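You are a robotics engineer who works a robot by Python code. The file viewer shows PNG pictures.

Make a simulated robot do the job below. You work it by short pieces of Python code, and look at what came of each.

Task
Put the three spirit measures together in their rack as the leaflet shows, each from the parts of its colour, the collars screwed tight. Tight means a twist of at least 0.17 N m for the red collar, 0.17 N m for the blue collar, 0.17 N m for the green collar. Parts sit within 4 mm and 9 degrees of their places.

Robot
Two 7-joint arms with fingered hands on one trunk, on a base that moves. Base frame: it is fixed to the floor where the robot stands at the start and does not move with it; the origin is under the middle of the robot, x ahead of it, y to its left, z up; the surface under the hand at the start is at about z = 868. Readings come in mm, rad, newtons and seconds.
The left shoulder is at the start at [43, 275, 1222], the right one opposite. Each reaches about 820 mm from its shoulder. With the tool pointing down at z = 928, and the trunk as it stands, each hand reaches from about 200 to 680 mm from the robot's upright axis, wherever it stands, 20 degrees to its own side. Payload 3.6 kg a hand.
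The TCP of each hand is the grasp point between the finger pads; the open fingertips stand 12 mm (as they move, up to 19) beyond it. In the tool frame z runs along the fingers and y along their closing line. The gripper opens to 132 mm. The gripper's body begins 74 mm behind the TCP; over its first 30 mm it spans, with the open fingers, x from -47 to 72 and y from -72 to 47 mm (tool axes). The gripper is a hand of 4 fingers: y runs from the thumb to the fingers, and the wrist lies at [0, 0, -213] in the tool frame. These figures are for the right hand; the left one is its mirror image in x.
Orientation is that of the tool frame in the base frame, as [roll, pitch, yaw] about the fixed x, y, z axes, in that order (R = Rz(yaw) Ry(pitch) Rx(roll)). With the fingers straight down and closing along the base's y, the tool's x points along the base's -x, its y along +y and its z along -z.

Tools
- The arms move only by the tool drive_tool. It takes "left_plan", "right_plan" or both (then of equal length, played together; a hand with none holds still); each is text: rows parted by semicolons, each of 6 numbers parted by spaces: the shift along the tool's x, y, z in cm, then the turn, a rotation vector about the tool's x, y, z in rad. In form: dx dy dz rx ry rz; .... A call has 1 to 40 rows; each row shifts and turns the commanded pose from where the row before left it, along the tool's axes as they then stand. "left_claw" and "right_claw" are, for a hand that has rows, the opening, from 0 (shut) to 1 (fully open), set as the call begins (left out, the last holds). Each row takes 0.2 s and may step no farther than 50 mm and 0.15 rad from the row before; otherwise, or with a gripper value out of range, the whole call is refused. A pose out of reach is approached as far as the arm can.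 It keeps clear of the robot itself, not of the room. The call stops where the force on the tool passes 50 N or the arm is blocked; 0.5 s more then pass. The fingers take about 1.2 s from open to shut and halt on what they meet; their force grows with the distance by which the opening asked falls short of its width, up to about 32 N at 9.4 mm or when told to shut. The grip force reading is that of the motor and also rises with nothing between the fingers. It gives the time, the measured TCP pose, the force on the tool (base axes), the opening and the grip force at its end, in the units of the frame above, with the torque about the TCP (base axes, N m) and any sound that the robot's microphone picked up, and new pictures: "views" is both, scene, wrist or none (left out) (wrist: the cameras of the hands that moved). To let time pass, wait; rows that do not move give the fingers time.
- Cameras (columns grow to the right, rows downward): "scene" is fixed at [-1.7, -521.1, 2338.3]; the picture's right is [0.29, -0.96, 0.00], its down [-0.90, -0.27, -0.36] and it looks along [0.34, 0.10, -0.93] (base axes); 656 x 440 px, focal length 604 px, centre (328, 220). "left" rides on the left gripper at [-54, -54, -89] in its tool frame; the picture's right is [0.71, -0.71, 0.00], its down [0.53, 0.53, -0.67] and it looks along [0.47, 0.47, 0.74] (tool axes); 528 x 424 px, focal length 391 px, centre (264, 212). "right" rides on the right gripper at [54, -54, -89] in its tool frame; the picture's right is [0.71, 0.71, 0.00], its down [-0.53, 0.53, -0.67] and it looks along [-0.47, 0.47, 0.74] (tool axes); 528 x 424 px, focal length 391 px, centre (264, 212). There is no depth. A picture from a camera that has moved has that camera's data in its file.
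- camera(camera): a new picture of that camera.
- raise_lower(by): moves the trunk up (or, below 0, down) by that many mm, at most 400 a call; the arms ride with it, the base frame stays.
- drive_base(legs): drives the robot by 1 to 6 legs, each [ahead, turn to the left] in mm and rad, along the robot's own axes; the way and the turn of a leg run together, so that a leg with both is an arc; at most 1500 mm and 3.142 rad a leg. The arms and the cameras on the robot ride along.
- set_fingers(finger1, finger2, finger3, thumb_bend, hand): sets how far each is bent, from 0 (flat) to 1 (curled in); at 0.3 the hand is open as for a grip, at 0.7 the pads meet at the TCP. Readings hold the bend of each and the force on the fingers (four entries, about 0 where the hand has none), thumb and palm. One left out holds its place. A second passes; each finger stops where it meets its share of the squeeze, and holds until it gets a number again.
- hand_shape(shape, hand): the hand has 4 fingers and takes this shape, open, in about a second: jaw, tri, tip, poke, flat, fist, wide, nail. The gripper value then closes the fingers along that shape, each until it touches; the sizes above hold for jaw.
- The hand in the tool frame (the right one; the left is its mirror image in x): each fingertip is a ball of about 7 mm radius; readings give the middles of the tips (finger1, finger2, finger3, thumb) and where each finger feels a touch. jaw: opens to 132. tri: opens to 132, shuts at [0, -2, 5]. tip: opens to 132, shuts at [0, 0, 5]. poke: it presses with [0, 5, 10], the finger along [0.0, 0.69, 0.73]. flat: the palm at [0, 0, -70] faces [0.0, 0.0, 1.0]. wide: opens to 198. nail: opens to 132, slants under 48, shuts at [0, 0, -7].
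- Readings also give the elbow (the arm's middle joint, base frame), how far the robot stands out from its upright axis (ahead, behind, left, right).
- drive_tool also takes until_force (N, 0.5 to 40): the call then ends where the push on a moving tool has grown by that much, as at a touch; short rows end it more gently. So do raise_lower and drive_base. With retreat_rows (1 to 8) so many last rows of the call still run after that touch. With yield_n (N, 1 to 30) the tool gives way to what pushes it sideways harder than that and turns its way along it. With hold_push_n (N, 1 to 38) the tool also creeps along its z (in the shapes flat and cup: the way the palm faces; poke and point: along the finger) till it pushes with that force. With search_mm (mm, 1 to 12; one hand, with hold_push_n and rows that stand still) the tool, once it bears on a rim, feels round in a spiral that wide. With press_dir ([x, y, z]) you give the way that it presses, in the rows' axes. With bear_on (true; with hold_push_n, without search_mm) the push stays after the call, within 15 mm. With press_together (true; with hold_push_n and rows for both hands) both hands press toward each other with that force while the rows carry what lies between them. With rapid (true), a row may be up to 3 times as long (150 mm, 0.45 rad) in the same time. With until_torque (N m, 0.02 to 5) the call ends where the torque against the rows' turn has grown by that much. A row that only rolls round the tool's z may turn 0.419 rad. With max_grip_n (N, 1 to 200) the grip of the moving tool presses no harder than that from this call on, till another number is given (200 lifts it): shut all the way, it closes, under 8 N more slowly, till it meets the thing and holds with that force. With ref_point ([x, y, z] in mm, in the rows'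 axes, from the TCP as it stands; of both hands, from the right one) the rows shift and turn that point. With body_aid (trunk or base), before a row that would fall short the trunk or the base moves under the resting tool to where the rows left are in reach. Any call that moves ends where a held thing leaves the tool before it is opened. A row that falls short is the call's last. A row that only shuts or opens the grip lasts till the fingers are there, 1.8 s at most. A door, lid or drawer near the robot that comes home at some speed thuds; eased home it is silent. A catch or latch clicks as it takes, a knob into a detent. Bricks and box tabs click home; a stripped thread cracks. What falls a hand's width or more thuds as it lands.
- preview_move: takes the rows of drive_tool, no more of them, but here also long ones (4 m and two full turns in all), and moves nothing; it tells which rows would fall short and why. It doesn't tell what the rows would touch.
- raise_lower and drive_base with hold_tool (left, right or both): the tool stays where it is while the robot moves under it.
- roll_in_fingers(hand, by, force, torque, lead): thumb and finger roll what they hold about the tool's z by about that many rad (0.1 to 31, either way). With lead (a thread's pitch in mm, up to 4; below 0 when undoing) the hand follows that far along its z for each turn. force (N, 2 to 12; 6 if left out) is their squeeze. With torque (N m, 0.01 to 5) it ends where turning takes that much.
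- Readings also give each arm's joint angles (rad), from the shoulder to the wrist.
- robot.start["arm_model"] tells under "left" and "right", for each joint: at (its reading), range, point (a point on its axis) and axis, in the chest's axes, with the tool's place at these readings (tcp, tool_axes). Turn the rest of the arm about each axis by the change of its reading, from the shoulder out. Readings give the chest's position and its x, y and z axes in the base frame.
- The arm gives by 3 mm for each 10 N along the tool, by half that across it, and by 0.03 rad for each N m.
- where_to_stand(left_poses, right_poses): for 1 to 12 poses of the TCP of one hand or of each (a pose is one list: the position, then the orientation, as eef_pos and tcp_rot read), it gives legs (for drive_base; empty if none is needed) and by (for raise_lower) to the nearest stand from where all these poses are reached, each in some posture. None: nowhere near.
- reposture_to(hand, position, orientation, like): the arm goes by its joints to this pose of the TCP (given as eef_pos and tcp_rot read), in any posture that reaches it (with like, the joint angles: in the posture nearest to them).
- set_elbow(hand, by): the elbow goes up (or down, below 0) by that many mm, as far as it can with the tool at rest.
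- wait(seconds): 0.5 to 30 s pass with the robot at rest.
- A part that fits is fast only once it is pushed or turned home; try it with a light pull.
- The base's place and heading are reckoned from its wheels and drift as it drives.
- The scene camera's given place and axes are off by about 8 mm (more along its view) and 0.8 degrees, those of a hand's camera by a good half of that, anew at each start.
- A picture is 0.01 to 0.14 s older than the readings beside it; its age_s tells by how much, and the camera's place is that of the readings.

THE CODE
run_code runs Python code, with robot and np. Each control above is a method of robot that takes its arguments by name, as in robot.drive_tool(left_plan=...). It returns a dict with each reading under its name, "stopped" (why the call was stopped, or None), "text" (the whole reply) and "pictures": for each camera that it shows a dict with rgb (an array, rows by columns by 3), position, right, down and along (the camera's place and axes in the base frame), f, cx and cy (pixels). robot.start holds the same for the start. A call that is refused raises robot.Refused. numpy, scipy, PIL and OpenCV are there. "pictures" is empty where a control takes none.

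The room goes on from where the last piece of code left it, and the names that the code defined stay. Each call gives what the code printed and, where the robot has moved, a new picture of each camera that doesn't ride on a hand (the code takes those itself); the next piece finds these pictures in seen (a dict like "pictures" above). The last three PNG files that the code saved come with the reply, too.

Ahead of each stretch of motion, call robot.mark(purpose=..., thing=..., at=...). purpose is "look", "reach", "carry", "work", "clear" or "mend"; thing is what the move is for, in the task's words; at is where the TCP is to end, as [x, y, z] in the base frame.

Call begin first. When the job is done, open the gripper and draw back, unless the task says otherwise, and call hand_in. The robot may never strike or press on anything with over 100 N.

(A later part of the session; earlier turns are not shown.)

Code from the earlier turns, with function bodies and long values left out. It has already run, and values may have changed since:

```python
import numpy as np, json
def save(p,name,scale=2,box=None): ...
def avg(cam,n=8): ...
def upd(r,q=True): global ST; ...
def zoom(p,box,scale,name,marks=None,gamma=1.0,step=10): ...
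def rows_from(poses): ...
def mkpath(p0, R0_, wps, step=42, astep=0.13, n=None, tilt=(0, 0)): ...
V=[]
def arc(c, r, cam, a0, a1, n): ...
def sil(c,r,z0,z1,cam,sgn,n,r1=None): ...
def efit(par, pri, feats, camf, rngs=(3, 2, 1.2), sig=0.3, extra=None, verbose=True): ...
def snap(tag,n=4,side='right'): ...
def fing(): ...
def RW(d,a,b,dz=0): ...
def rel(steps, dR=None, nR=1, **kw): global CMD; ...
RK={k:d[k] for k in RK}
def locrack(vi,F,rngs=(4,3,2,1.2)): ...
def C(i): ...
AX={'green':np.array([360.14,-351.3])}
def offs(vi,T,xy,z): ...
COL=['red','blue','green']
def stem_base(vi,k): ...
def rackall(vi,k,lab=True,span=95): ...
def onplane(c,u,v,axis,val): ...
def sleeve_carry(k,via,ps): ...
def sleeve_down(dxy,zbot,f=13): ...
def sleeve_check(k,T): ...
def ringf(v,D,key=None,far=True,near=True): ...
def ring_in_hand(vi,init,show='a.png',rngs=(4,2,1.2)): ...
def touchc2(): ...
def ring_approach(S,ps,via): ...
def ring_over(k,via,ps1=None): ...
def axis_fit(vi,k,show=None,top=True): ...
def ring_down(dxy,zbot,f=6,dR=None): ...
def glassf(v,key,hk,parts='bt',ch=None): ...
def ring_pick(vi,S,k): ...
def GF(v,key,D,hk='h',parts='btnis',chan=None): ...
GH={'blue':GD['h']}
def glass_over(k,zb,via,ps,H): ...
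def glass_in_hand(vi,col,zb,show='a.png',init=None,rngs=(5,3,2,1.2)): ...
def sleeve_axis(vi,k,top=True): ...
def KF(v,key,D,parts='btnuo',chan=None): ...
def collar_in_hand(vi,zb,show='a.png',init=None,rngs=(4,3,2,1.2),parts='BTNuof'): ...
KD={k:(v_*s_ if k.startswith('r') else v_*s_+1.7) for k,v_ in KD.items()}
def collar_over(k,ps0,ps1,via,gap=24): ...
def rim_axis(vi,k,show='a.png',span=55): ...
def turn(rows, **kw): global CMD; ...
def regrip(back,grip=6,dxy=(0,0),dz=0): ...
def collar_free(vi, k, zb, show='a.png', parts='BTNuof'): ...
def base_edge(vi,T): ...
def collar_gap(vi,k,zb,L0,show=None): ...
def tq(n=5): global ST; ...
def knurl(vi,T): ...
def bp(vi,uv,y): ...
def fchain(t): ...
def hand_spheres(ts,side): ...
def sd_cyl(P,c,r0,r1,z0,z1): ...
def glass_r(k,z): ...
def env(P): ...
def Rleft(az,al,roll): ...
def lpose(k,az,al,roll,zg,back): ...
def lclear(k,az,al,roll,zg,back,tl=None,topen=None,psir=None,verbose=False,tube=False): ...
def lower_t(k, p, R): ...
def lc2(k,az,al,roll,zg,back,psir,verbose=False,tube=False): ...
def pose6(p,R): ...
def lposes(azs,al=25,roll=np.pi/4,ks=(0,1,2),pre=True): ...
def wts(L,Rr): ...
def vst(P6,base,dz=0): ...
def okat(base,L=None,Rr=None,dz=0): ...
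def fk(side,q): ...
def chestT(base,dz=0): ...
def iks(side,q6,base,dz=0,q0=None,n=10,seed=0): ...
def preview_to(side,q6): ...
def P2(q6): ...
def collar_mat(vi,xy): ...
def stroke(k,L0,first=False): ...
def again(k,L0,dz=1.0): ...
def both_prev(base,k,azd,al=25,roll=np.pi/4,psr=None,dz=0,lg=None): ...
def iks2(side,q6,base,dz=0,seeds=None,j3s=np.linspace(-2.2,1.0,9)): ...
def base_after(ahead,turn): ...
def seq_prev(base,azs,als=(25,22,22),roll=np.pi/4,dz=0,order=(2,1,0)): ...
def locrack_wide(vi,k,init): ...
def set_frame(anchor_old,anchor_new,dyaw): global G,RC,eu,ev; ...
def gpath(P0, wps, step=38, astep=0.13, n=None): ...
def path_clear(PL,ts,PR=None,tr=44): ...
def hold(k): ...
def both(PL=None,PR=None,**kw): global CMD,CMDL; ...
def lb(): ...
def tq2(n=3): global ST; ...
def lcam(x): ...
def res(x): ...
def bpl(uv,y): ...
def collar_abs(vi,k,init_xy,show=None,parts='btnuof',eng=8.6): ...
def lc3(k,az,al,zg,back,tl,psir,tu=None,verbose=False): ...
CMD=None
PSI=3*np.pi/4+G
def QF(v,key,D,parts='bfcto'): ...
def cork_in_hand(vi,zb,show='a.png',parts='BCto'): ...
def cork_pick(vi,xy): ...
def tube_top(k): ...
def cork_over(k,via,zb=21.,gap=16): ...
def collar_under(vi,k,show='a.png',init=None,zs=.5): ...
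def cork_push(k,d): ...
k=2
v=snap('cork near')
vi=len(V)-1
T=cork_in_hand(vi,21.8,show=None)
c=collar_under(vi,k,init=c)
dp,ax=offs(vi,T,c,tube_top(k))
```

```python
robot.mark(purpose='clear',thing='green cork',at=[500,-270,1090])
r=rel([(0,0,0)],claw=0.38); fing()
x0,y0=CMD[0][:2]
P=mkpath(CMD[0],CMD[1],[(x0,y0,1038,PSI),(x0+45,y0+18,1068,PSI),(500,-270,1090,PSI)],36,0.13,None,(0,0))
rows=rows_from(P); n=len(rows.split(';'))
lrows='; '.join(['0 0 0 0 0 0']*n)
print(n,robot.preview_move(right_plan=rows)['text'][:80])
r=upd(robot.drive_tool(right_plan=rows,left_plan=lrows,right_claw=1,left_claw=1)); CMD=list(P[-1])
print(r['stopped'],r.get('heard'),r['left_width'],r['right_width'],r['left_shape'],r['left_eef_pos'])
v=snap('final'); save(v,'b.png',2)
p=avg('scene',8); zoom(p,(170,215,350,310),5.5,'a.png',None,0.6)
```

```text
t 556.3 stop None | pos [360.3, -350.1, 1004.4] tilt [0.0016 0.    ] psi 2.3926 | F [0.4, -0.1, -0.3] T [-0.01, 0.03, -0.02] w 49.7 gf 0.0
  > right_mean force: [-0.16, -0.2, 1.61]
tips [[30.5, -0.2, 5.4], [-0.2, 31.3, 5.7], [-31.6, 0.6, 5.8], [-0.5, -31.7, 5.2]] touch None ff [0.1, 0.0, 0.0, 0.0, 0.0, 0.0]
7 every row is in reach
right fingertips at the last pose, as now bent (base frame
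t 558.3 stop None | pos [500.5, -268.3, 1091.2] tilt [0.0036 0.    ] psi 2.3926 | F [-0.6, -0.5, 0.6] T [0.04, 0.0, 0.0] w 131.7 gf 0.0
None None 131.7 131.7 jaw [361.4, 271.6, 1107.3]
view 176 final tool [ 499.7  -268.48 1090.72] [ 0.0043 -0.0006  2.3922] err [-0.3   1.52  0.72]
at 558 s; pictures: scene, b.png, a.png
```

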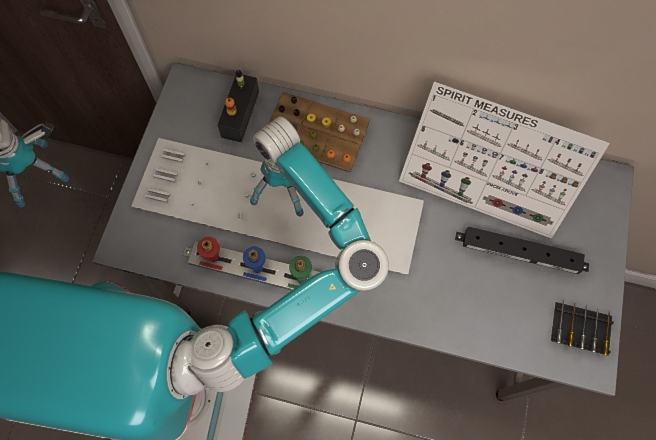

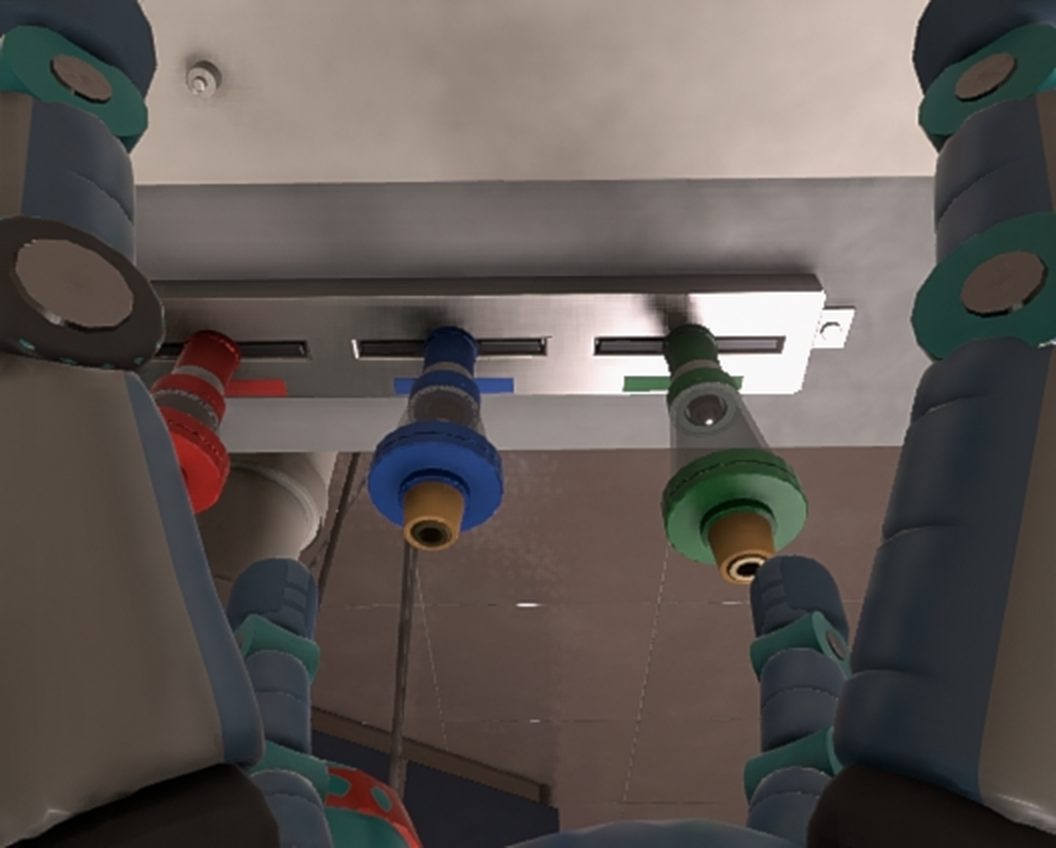

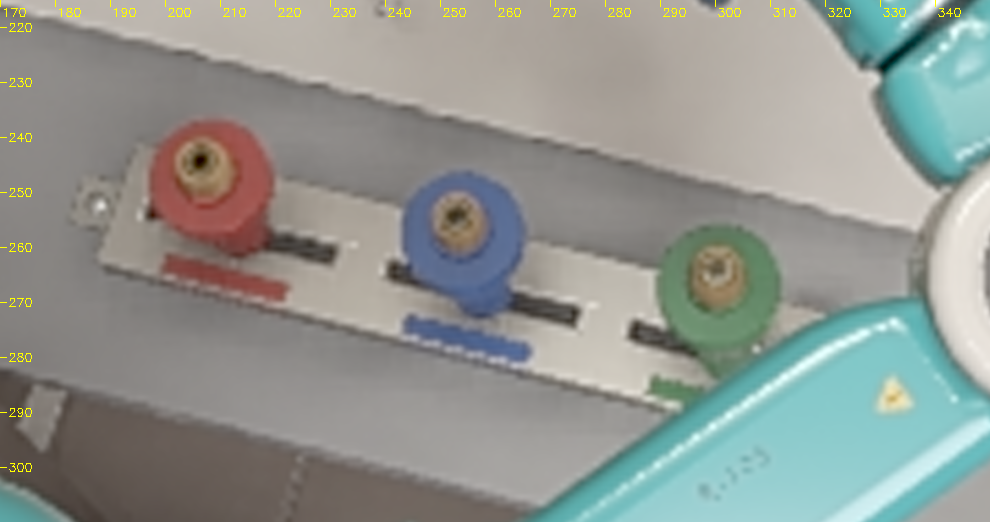

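```python
from PIL import Image
s0=np.asarray(robot.start['pictures']['scene']['rgb']).astype(float); s1=np.asarray(p['rgb']).astype(float)
im=np.concatenate([s0[50:400,90:640],s1[50:400,90:640]],0)
Image.fromarray(np.clip(im,0,255).astype(np.uint8)).resize((1100,1400),Image.LANCZOS).save('a.png')
zoom(p,(395,75,615,245),5,'b.png',None,0.8)
zoom(v,(60,140,430,310),3.2,'c.png',None,0.6)
# uprightness: cork top against the slot centre
locrack(176,rackall(176,1,lab=False))
cam=C(176)
for k_ in(1,2):
    zt=tube_top(k_); a0=AX[COL[k_]]; z0=909.8+GH[COL[k_]]-8.6
    F=[(0,lambda d,c:arc([*d['c'],z0+KD['hb']],KD['rb'],c,110,250,27),{}),(0,lambda d,c:arc([*d['c'],z0+KD['hn']],KD['r'],c,100,260,27),{})]
    d_,info=efit(dict(c=a0.copy()),dict(c=(a0,3)),F,lambda d,v:cam,rngs=(4,3,2,1.2))
    print(COL[k_],'collar centre',d_['c'].round(2),'slot',np.round(RW(RK,-k_*RK['P'],0)[:2],2))
```

```text
n 62 med|r| 0.317 rms 0.416 cost 37.3
dv [-0.31 -0.48 -0.8  -0.7  -0.35 -1.01]
n 52 med|r| 0.145 rms 0.342 cost 17.0
blue collar centre [ 354.17 -237.25] slot [ 353.66 -236.54]
n 42 med|r| 0.373 rms 0.558 cost 31.7
green collar centre [ 358.44 -350.39] slot [ 357.99 -351.65]
at 558 s; pictures: a.png, b.png, c.png
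```

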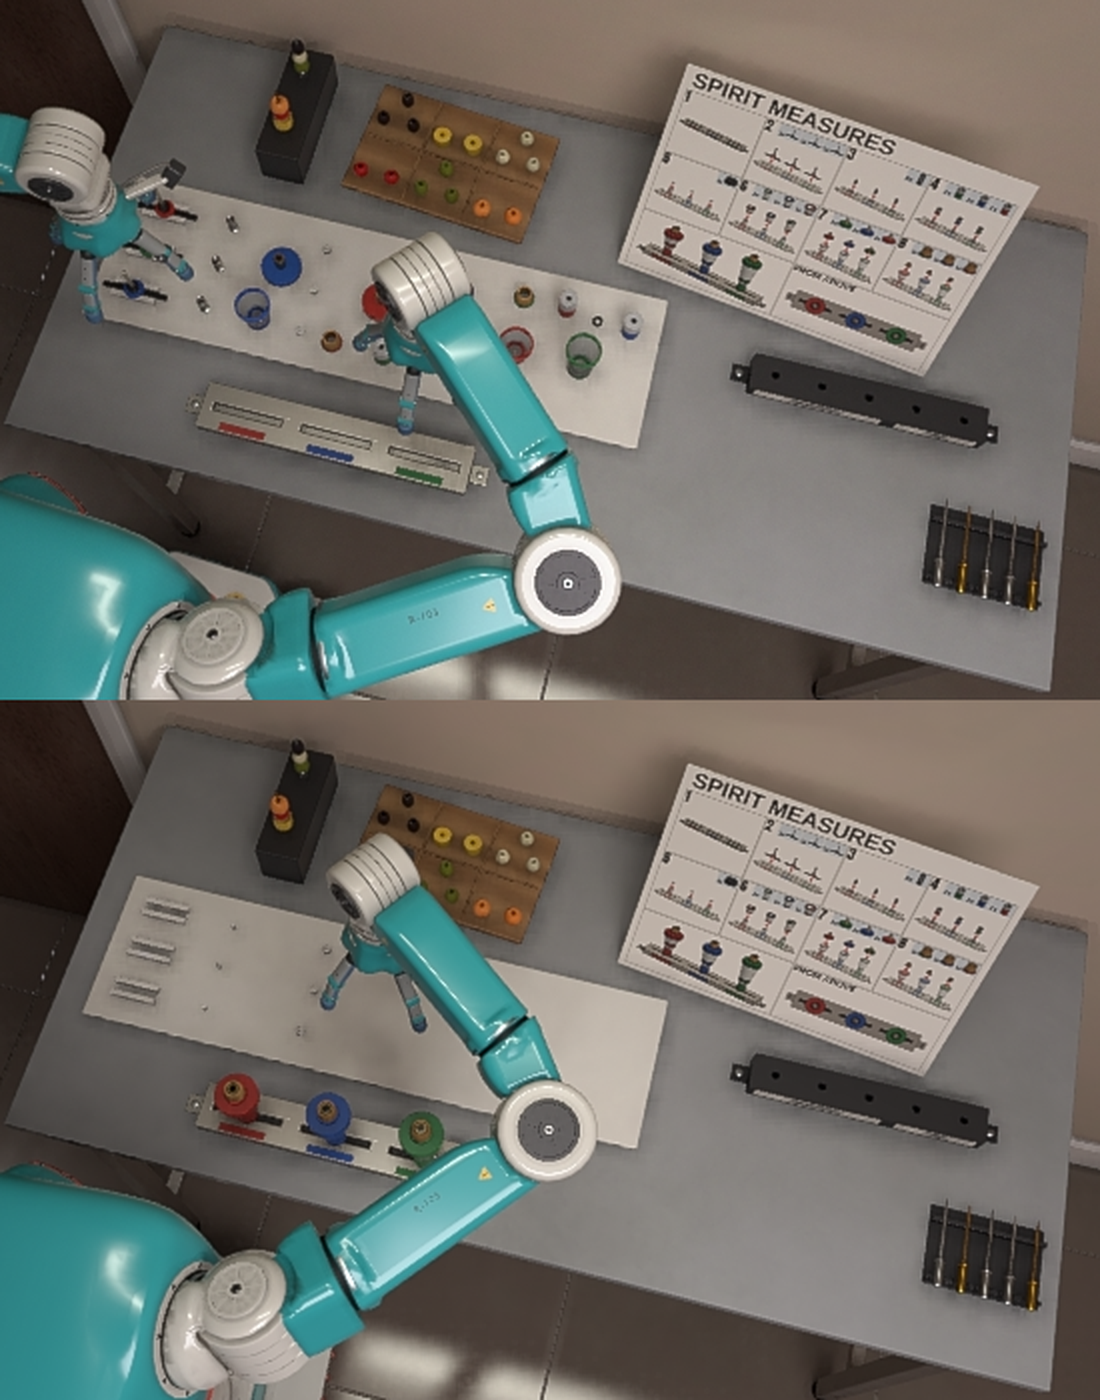

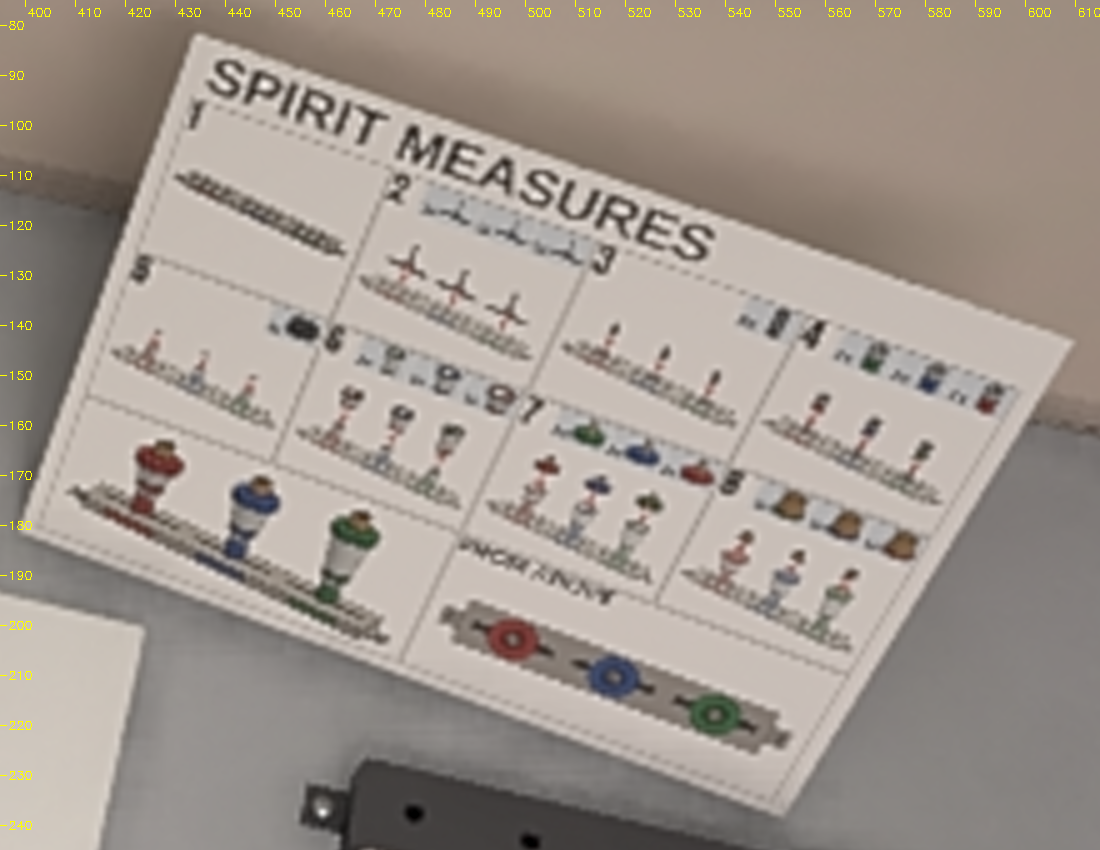

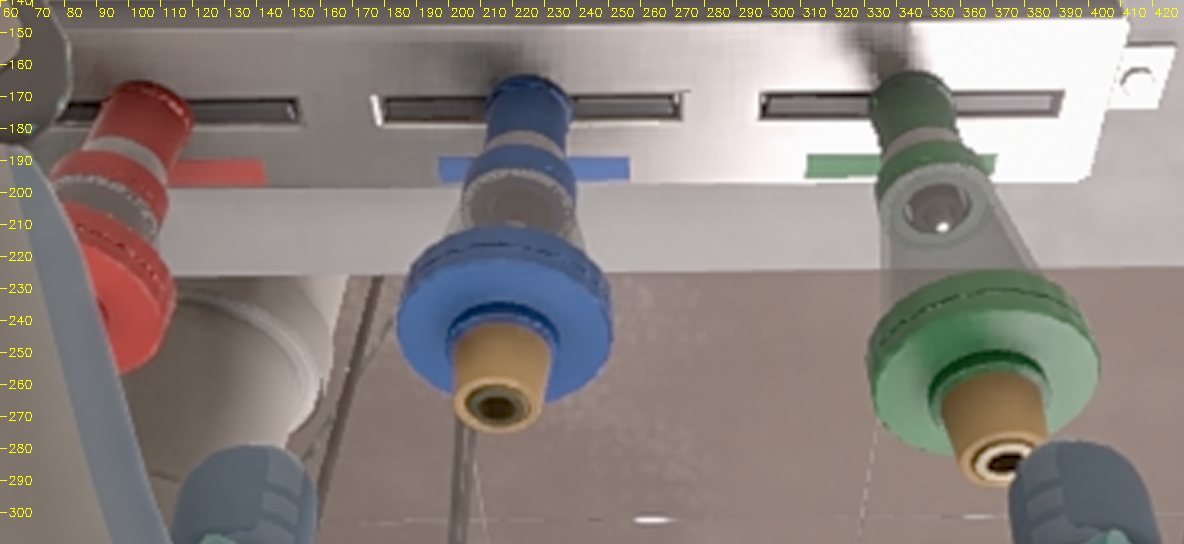

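Request:
hand_in()

```text
Handed in.
```

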